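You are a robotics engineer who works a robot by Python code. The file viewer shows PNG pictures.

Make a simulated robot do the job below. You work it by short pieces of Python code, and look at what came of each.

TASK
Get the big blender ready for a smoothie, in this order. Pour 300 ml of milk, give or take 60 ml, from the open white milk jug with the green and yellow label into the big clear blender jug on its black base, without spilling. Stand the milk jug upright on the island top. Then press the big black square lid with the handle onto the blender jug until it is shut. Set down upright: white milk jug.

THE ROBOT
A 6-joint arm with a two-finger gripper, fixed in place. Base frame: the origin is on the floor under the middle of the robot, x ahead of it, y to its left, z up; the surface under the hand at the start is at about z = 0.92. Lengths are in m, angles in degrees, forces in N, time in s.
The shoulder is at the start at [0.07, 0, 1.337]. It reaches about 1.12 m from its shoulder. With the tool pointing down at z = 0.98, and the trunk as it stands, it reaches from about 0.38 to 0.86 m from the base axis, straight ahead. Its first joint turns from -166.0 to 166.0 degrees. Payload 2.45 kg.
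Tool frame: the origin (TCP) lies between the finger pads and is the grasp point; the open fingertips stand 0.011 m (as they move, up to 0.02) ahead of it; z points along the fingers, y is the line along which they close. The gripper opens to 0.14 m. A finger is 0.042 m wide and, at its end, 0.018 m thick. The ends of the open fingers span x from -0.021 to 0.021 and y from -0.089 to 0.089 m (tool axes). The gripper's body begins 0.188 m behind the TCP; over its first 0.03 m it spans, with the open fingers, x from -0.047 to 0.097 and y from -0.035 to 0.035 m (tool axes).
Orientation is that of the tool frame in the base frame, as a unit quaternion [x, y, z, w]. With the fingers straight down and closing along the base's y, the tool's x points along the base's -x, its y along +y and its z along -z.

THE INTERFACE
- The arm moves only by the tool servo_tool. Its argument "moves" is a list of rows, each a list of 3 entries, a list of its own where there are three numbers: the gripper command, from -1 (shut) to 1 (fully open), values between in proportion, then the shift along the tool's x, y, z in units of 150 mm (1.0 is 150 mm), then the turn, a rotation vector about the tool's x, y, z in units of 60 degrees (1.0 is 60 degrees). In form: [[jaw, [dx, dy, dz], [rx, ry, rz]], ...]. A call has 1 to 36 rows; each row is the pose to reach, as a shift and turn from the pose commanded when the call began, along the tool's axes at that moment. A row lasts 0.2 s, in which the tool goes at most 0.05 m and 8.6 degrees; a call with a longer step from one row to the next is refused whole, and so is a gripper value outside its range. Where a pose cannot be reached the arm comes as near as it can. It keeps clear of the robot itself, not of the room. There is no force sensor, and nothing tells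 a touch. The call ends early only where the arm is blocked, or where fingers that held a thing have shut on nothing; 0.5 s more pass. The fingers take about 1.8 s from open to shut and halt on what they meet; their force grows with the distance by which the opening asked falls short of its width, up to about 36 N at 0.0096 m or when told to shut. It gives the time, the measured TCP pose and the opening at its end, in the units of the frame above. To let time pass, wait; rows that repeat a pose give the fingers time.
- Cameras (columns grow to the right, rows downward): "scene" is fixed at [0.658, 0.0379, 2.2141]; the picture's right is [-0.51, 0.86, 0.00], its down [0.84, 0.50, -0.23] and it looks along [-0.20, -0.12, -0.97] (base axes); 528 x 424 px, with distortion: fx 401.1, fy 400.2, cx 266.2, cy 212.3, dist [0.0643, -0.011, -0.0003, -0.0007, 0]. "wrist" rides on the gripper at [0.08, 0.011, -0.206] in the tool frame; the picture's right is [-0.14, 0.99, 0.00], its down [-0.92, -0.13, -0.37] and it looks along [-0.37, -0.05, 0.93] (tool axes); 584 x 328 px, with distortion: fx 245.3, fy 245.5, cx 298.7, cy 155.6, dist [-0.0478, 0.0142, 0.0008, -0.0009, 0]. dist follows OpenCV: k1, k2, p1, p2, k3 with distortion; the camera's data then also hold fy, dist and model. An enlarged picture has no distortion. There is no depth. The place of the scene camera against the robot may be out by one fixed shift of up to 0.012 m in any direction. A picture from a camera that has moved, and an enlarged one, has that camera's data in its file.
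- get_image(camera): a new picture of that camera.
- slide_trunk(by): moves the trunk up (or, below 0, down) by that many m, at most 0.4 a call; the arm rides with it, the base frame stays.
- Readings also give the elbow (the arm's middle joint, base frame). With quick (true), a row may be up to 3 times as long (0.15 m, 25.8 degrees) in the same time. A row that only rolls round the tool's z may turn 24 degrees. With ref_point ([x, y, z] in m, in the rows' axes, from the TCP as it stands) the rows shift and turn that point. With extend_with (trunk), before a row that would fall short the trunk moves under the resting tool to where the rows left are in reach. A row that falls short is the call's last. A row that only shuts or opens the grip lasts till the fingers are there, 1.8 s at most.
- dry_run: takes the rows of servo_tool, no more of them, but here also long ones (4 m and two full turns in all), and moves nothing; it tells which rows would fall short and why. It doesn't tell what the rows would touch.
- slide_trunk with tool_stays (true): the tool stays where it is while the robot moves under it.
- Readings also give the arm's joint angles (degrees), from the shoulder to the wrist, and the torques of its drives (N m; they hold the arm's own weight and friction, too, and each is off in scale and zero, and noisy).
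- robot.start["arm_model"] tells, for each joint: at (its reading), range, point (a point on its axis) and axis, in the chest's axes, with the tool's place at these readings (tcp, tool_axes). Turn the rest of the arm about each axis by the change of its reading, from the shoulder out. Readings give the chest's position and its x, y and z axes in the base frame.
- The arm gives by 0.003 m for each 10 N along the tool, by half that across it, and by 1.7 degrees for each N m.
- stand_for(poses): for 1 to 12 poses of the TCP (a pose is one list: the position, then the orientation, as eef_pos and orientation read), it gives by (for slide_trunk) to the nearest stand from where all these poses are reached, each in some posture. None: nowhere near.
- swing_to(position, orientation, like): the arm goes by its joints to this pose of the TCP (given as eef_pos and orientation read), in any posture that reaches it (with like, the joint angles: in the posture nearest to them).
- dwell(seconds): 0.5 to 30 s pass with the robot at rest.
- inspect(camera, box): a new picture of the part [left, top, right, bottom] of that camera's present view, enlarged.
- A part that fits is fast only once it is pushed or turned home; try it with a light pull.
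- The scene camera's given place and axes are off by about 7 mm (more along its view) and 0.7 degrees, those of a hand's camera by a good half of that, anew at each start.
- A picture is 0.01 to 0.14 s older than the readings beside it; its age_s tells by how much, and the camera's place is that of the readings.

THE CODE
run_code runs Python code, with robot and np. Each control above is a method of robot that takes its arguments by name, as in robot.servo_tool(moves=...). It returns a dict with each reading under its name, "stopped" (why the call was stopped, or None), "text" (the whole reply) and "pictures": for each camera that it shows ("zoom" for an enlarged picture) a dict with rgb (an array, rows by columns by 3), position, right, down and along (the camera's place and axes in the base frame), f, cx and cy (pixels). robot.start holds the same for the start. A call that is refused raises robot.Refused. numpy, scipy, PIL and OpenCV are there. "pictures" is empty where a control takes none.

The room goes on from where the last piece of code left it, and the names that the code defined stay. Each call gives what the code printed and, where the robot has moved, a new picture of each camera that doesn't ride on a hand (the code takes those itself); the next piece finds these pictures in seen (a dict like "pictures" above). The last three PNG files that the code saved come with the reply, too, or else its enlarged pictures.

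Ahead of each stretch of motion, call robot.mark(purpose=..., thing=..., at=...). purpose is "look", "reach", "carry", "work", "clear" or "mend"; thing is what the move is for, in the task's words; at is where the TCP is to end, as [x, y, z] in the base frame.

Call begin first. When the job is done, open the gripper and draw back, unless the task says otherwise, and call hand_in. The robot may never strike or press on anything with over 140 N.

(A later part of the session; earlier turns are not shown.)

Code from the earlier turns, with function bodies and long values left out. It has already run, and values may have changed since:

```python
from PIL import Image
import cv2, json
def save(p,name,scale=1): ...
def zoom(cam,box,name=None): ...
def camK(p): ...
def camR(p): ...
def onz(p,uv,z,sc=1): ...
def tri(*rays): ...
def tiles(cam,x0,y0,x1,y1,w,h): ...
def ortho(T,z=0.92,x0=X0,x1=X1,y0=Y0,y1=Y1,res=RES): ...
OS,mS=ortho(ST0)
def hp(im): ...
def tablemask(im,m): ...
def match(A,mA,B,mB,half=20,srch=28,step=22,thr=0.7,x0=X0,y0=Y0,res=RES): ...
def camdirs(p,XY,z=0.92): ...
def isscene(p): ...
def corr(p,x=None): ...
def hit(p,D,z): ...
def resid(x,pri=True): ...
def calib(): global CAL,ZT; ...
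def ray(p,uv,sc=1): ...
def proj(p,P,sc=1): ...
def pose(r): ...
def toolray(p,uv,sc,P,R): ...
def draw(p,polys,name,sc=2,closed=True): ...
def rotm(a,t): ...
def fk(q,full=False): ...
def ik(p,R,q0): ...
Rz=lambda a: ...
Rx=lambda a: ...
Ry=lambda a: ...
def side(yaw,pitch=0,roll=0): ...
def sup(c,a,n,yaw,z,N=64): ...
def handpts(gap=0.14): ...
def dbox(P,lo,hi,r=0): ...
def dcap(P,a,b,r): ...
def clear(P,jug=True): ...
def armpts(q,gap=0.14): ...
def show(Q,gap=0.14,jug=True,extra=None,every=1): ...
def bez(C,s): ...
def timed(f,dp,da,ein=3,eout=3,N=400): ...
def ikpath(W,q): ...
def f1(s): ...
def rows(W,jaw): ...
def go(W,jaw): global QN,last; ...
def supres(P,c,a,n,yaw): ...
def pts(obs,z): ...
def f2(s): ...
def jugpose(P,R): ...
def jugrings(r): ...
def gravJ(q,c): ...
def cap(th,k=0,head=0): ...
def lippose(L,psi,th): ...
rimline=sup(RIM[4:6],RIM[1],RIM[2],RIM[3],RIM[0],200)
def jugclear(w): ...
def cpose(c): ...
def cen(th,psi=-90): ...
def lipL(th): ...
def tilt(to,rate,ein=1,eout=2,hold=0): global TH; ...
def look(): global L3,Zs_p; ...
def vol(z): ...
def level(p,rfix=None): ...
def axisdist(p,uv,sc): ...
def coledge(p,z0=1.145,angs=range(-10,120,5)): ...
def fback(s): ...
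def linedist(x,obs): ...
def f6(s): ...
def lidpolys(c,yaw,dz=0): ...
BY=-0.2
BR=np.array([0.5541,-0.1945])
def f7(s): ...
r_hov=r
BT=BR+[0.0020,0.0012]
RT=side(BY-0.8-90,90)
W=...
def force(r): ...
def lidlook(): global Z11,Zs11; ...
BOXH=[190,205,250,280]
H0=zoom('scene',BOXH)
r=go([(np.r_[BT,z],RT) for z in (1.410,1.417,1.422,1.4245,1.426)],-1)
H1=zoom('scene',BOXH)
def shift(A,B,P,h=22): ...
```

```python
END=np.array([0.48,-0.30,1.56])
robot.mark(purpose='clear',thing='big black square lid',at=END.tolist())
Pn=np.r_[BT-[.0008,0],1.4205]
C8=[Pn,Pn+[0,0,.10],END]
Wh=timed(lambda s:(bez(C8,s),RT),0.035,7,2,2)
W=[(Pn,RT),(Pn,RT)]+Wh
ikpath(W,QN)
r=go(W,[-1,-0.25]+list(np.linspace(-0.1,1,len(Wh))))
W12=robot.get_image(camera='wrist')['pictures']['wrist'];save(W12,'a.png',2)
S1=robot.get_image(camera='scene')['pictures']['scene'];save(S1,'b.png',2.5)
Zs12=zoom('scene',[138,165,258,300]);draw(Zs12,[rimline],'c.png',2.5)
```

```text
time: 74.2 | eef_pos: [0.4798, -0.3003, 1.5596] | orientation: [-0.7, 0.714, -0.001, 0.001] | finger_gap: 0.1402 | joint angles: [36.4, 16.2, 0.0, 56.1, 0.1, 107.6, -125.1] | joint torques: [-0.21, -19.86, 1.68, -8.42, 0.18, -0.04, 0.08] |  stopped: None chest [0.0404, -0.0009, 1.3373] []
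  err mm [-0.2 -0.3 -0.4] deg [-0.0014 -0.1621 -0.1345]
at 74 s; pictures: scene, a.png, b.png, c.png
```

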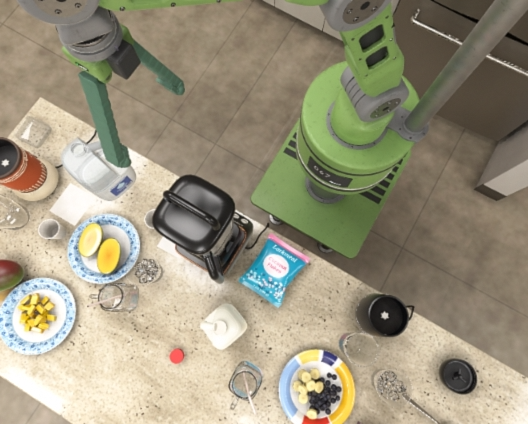

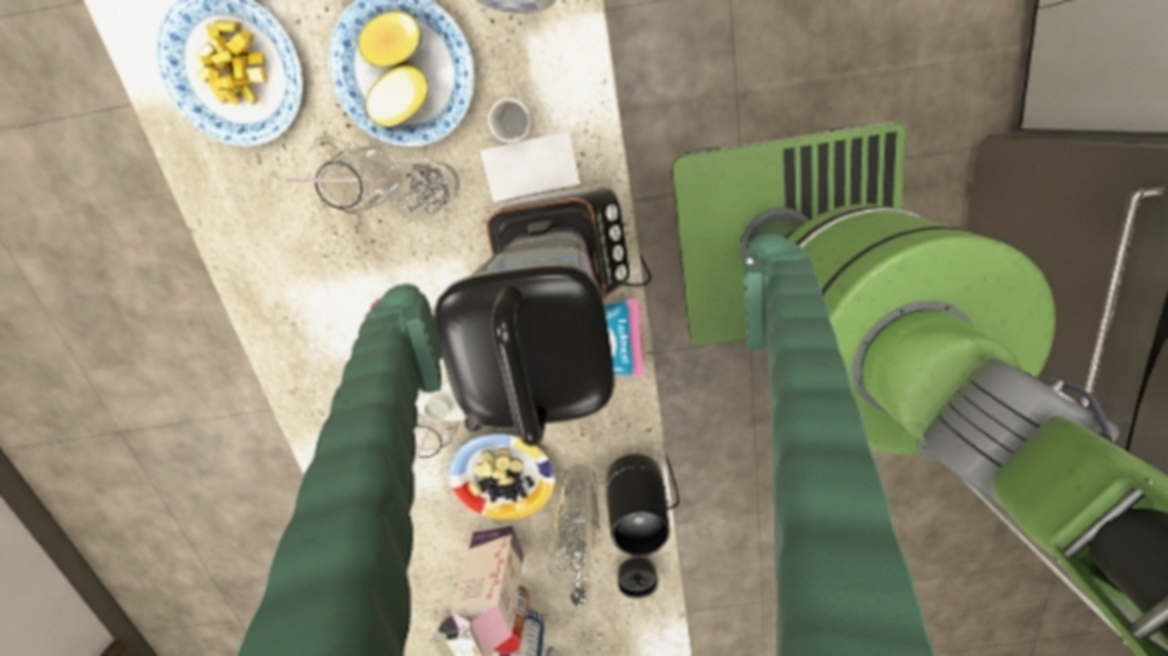

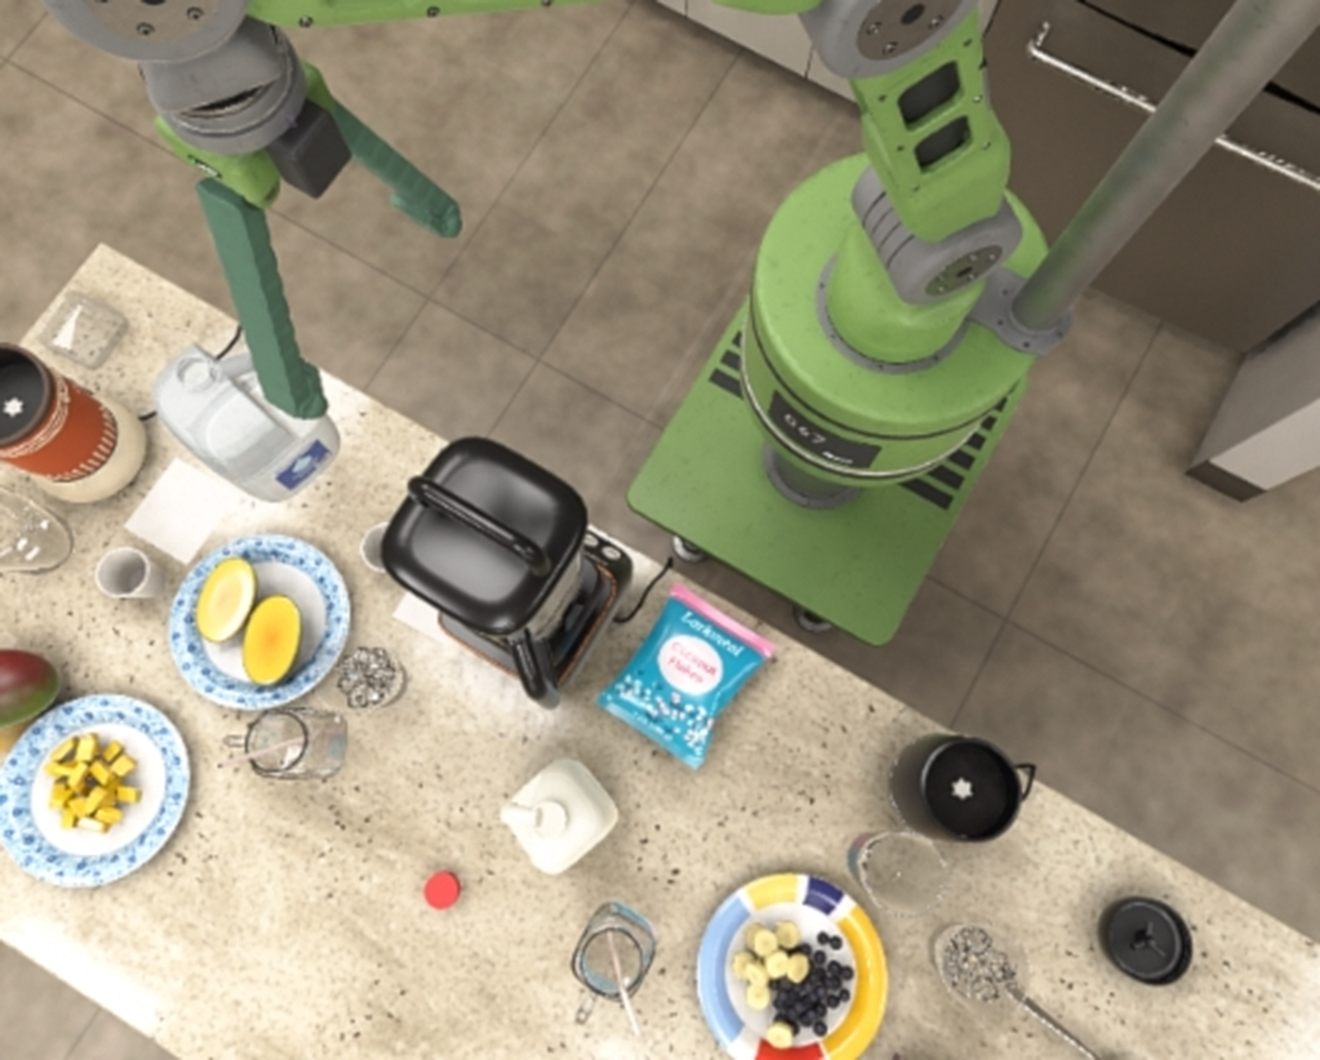

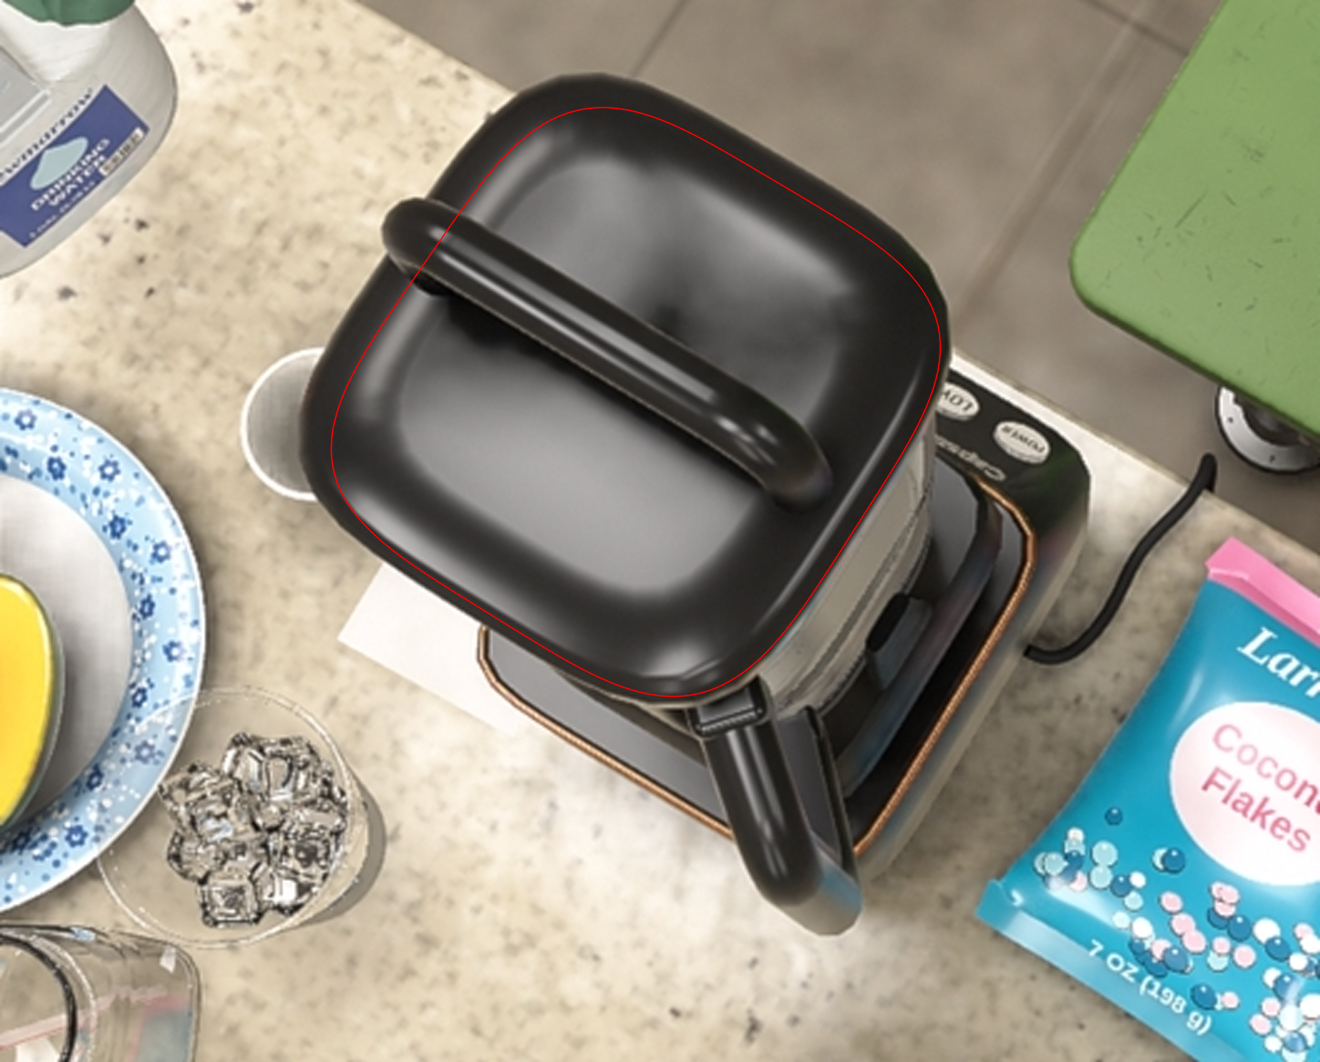

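```python
ST1=tiles('scene',0,140,500,424,110,88)
OS1,_=ortho(ST1)
Image.fromarray(np.concatenate([OS[20:620,350:1350],OS1[20:620,350:1350]],0)).save('a.png')
Z12=zoom('wrist',[210,60,330,225]);save(Z12,'b.png',3)
Z13=zoom('wrist',[225,90,320,160]);save(Z13,'c.png',2.5)
```

```text
at 74 s; pictures: a.png, b.png, c.png
```

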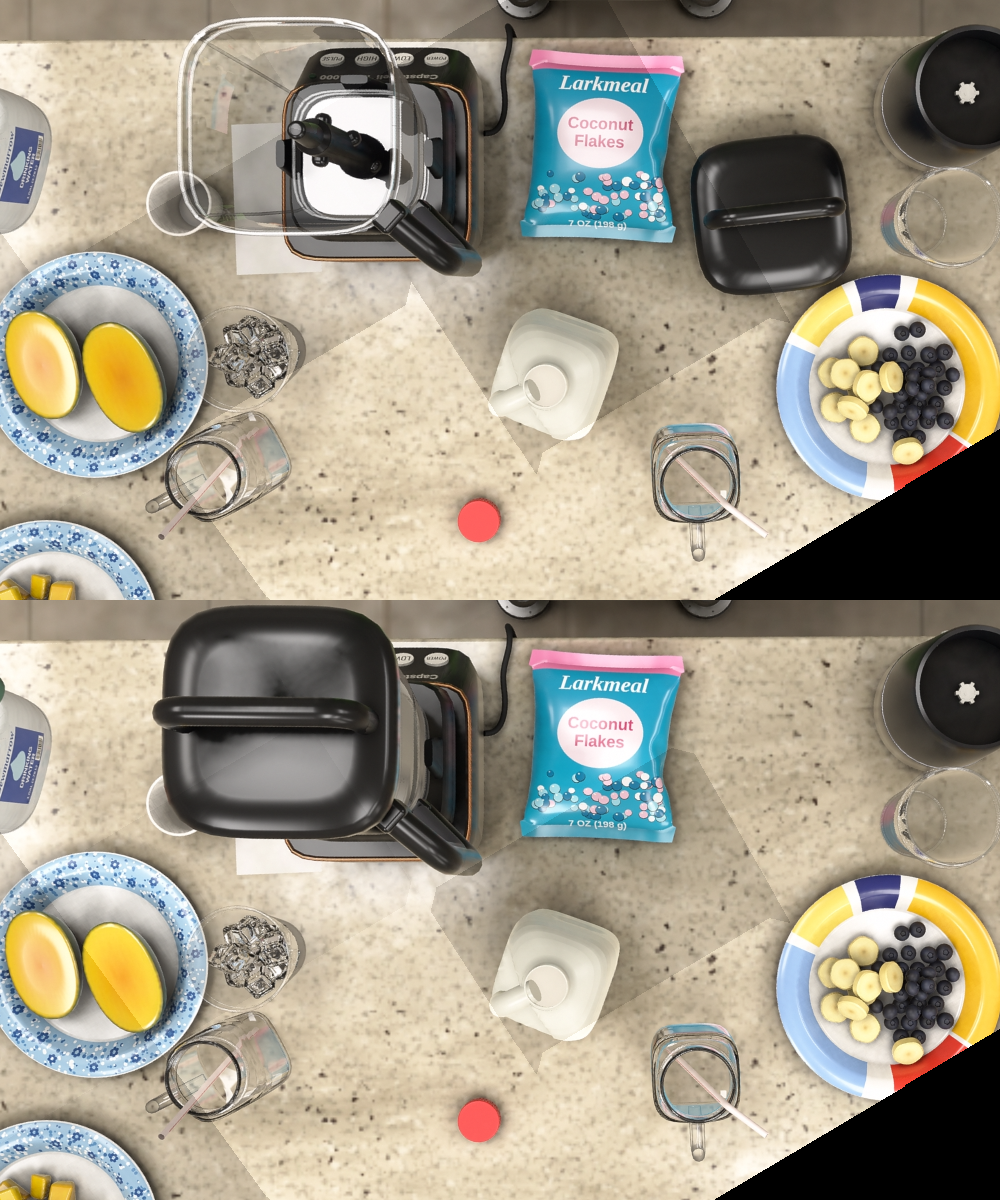

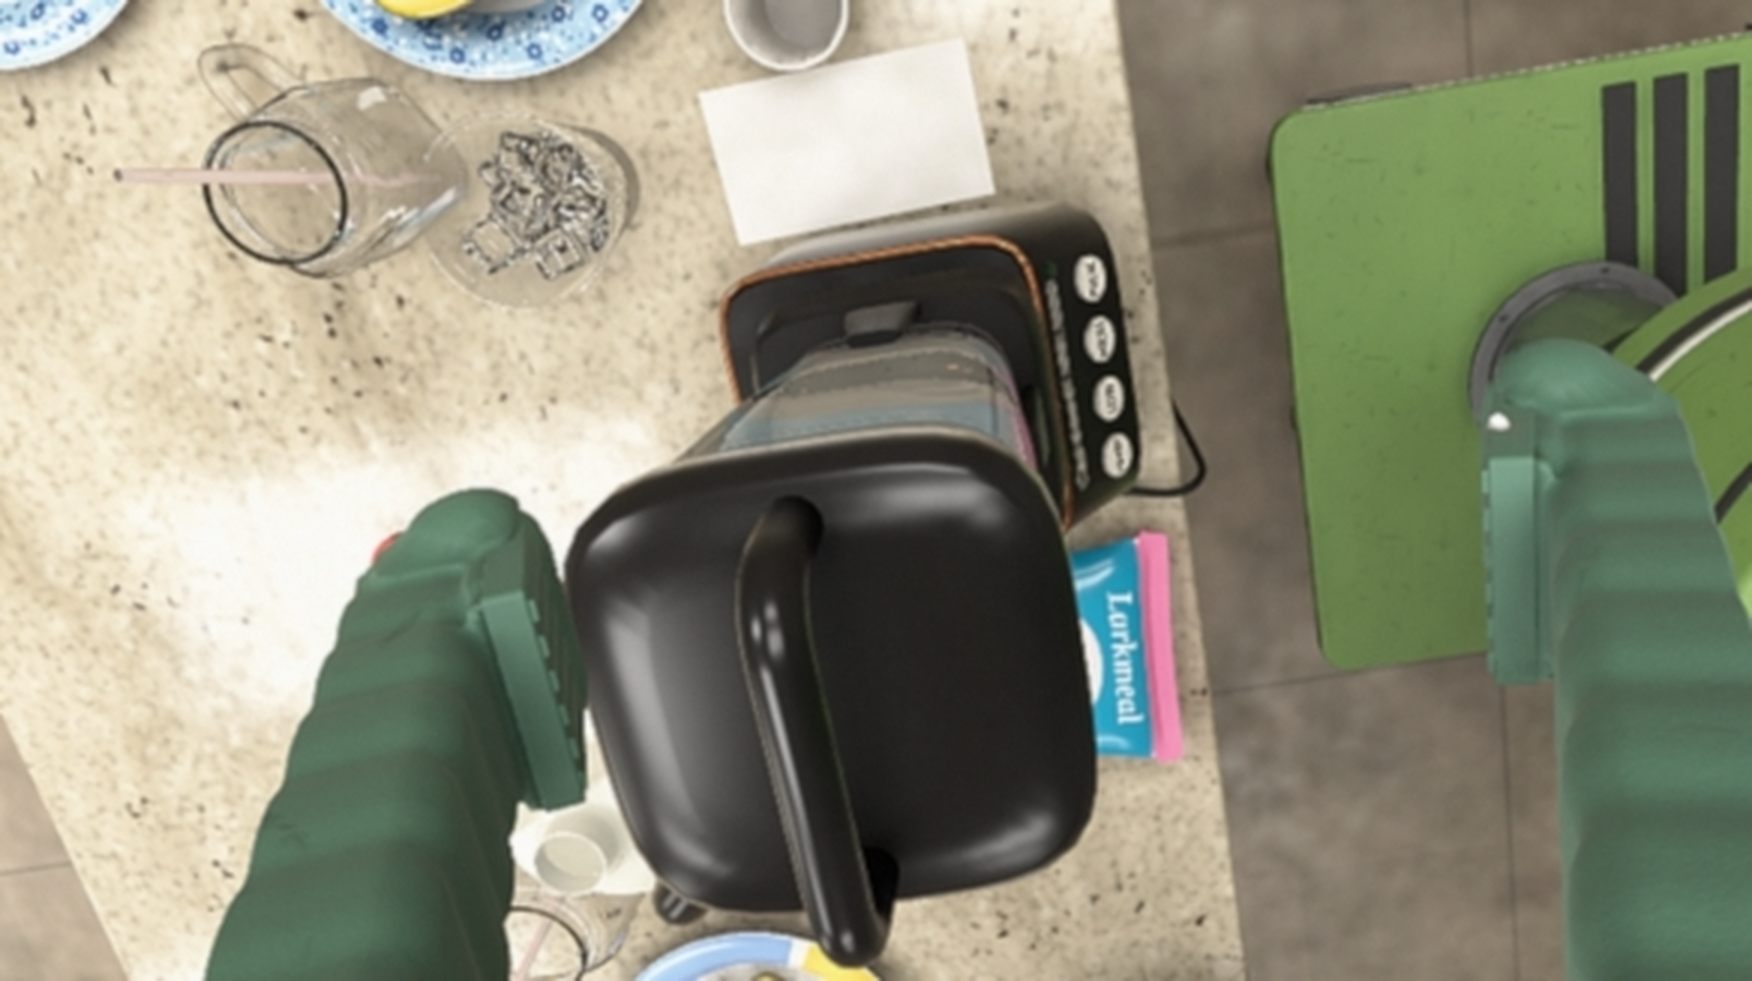

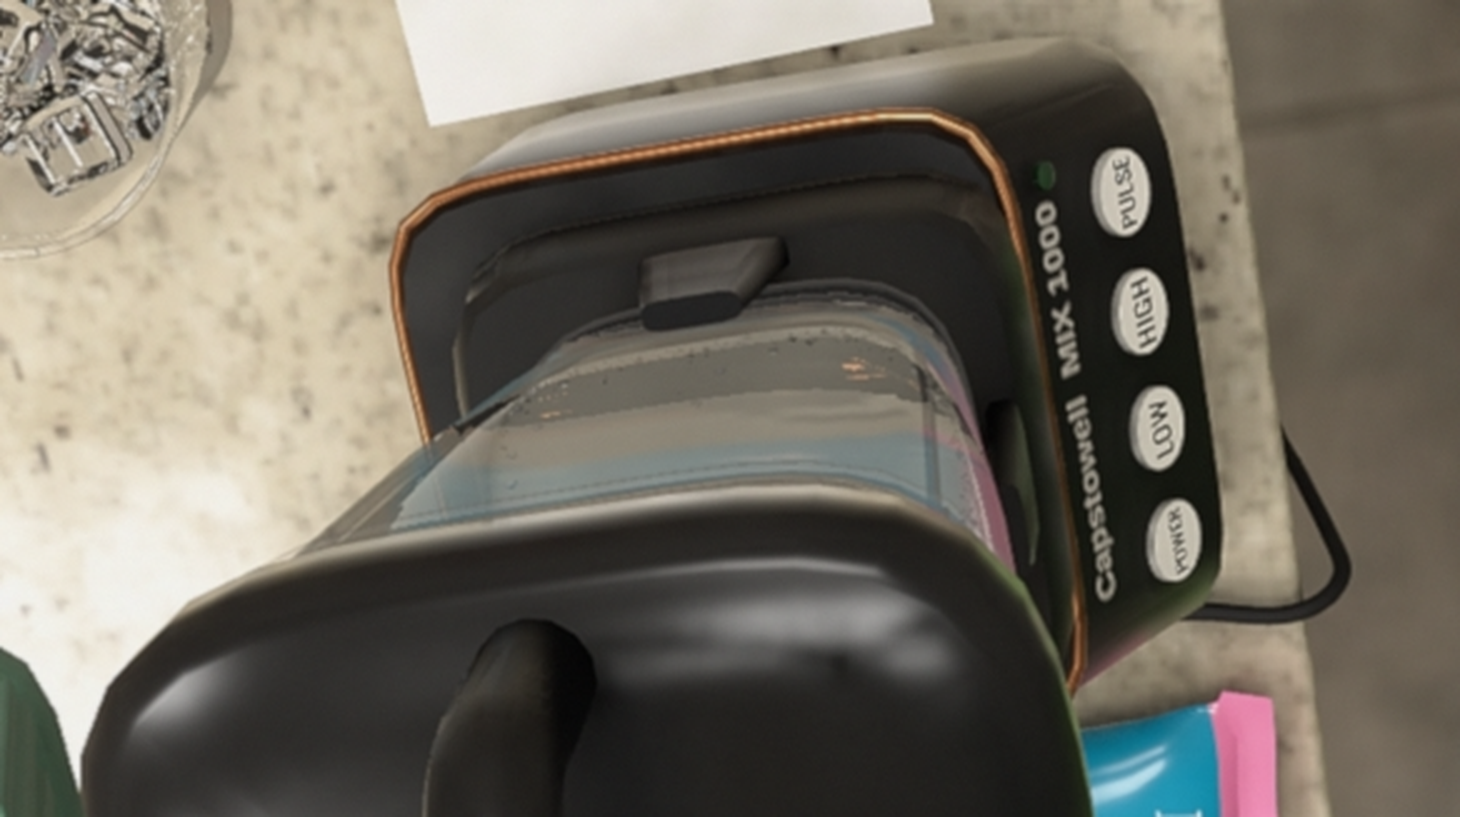

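Request:
hand_in()

```text
Handed in.
```

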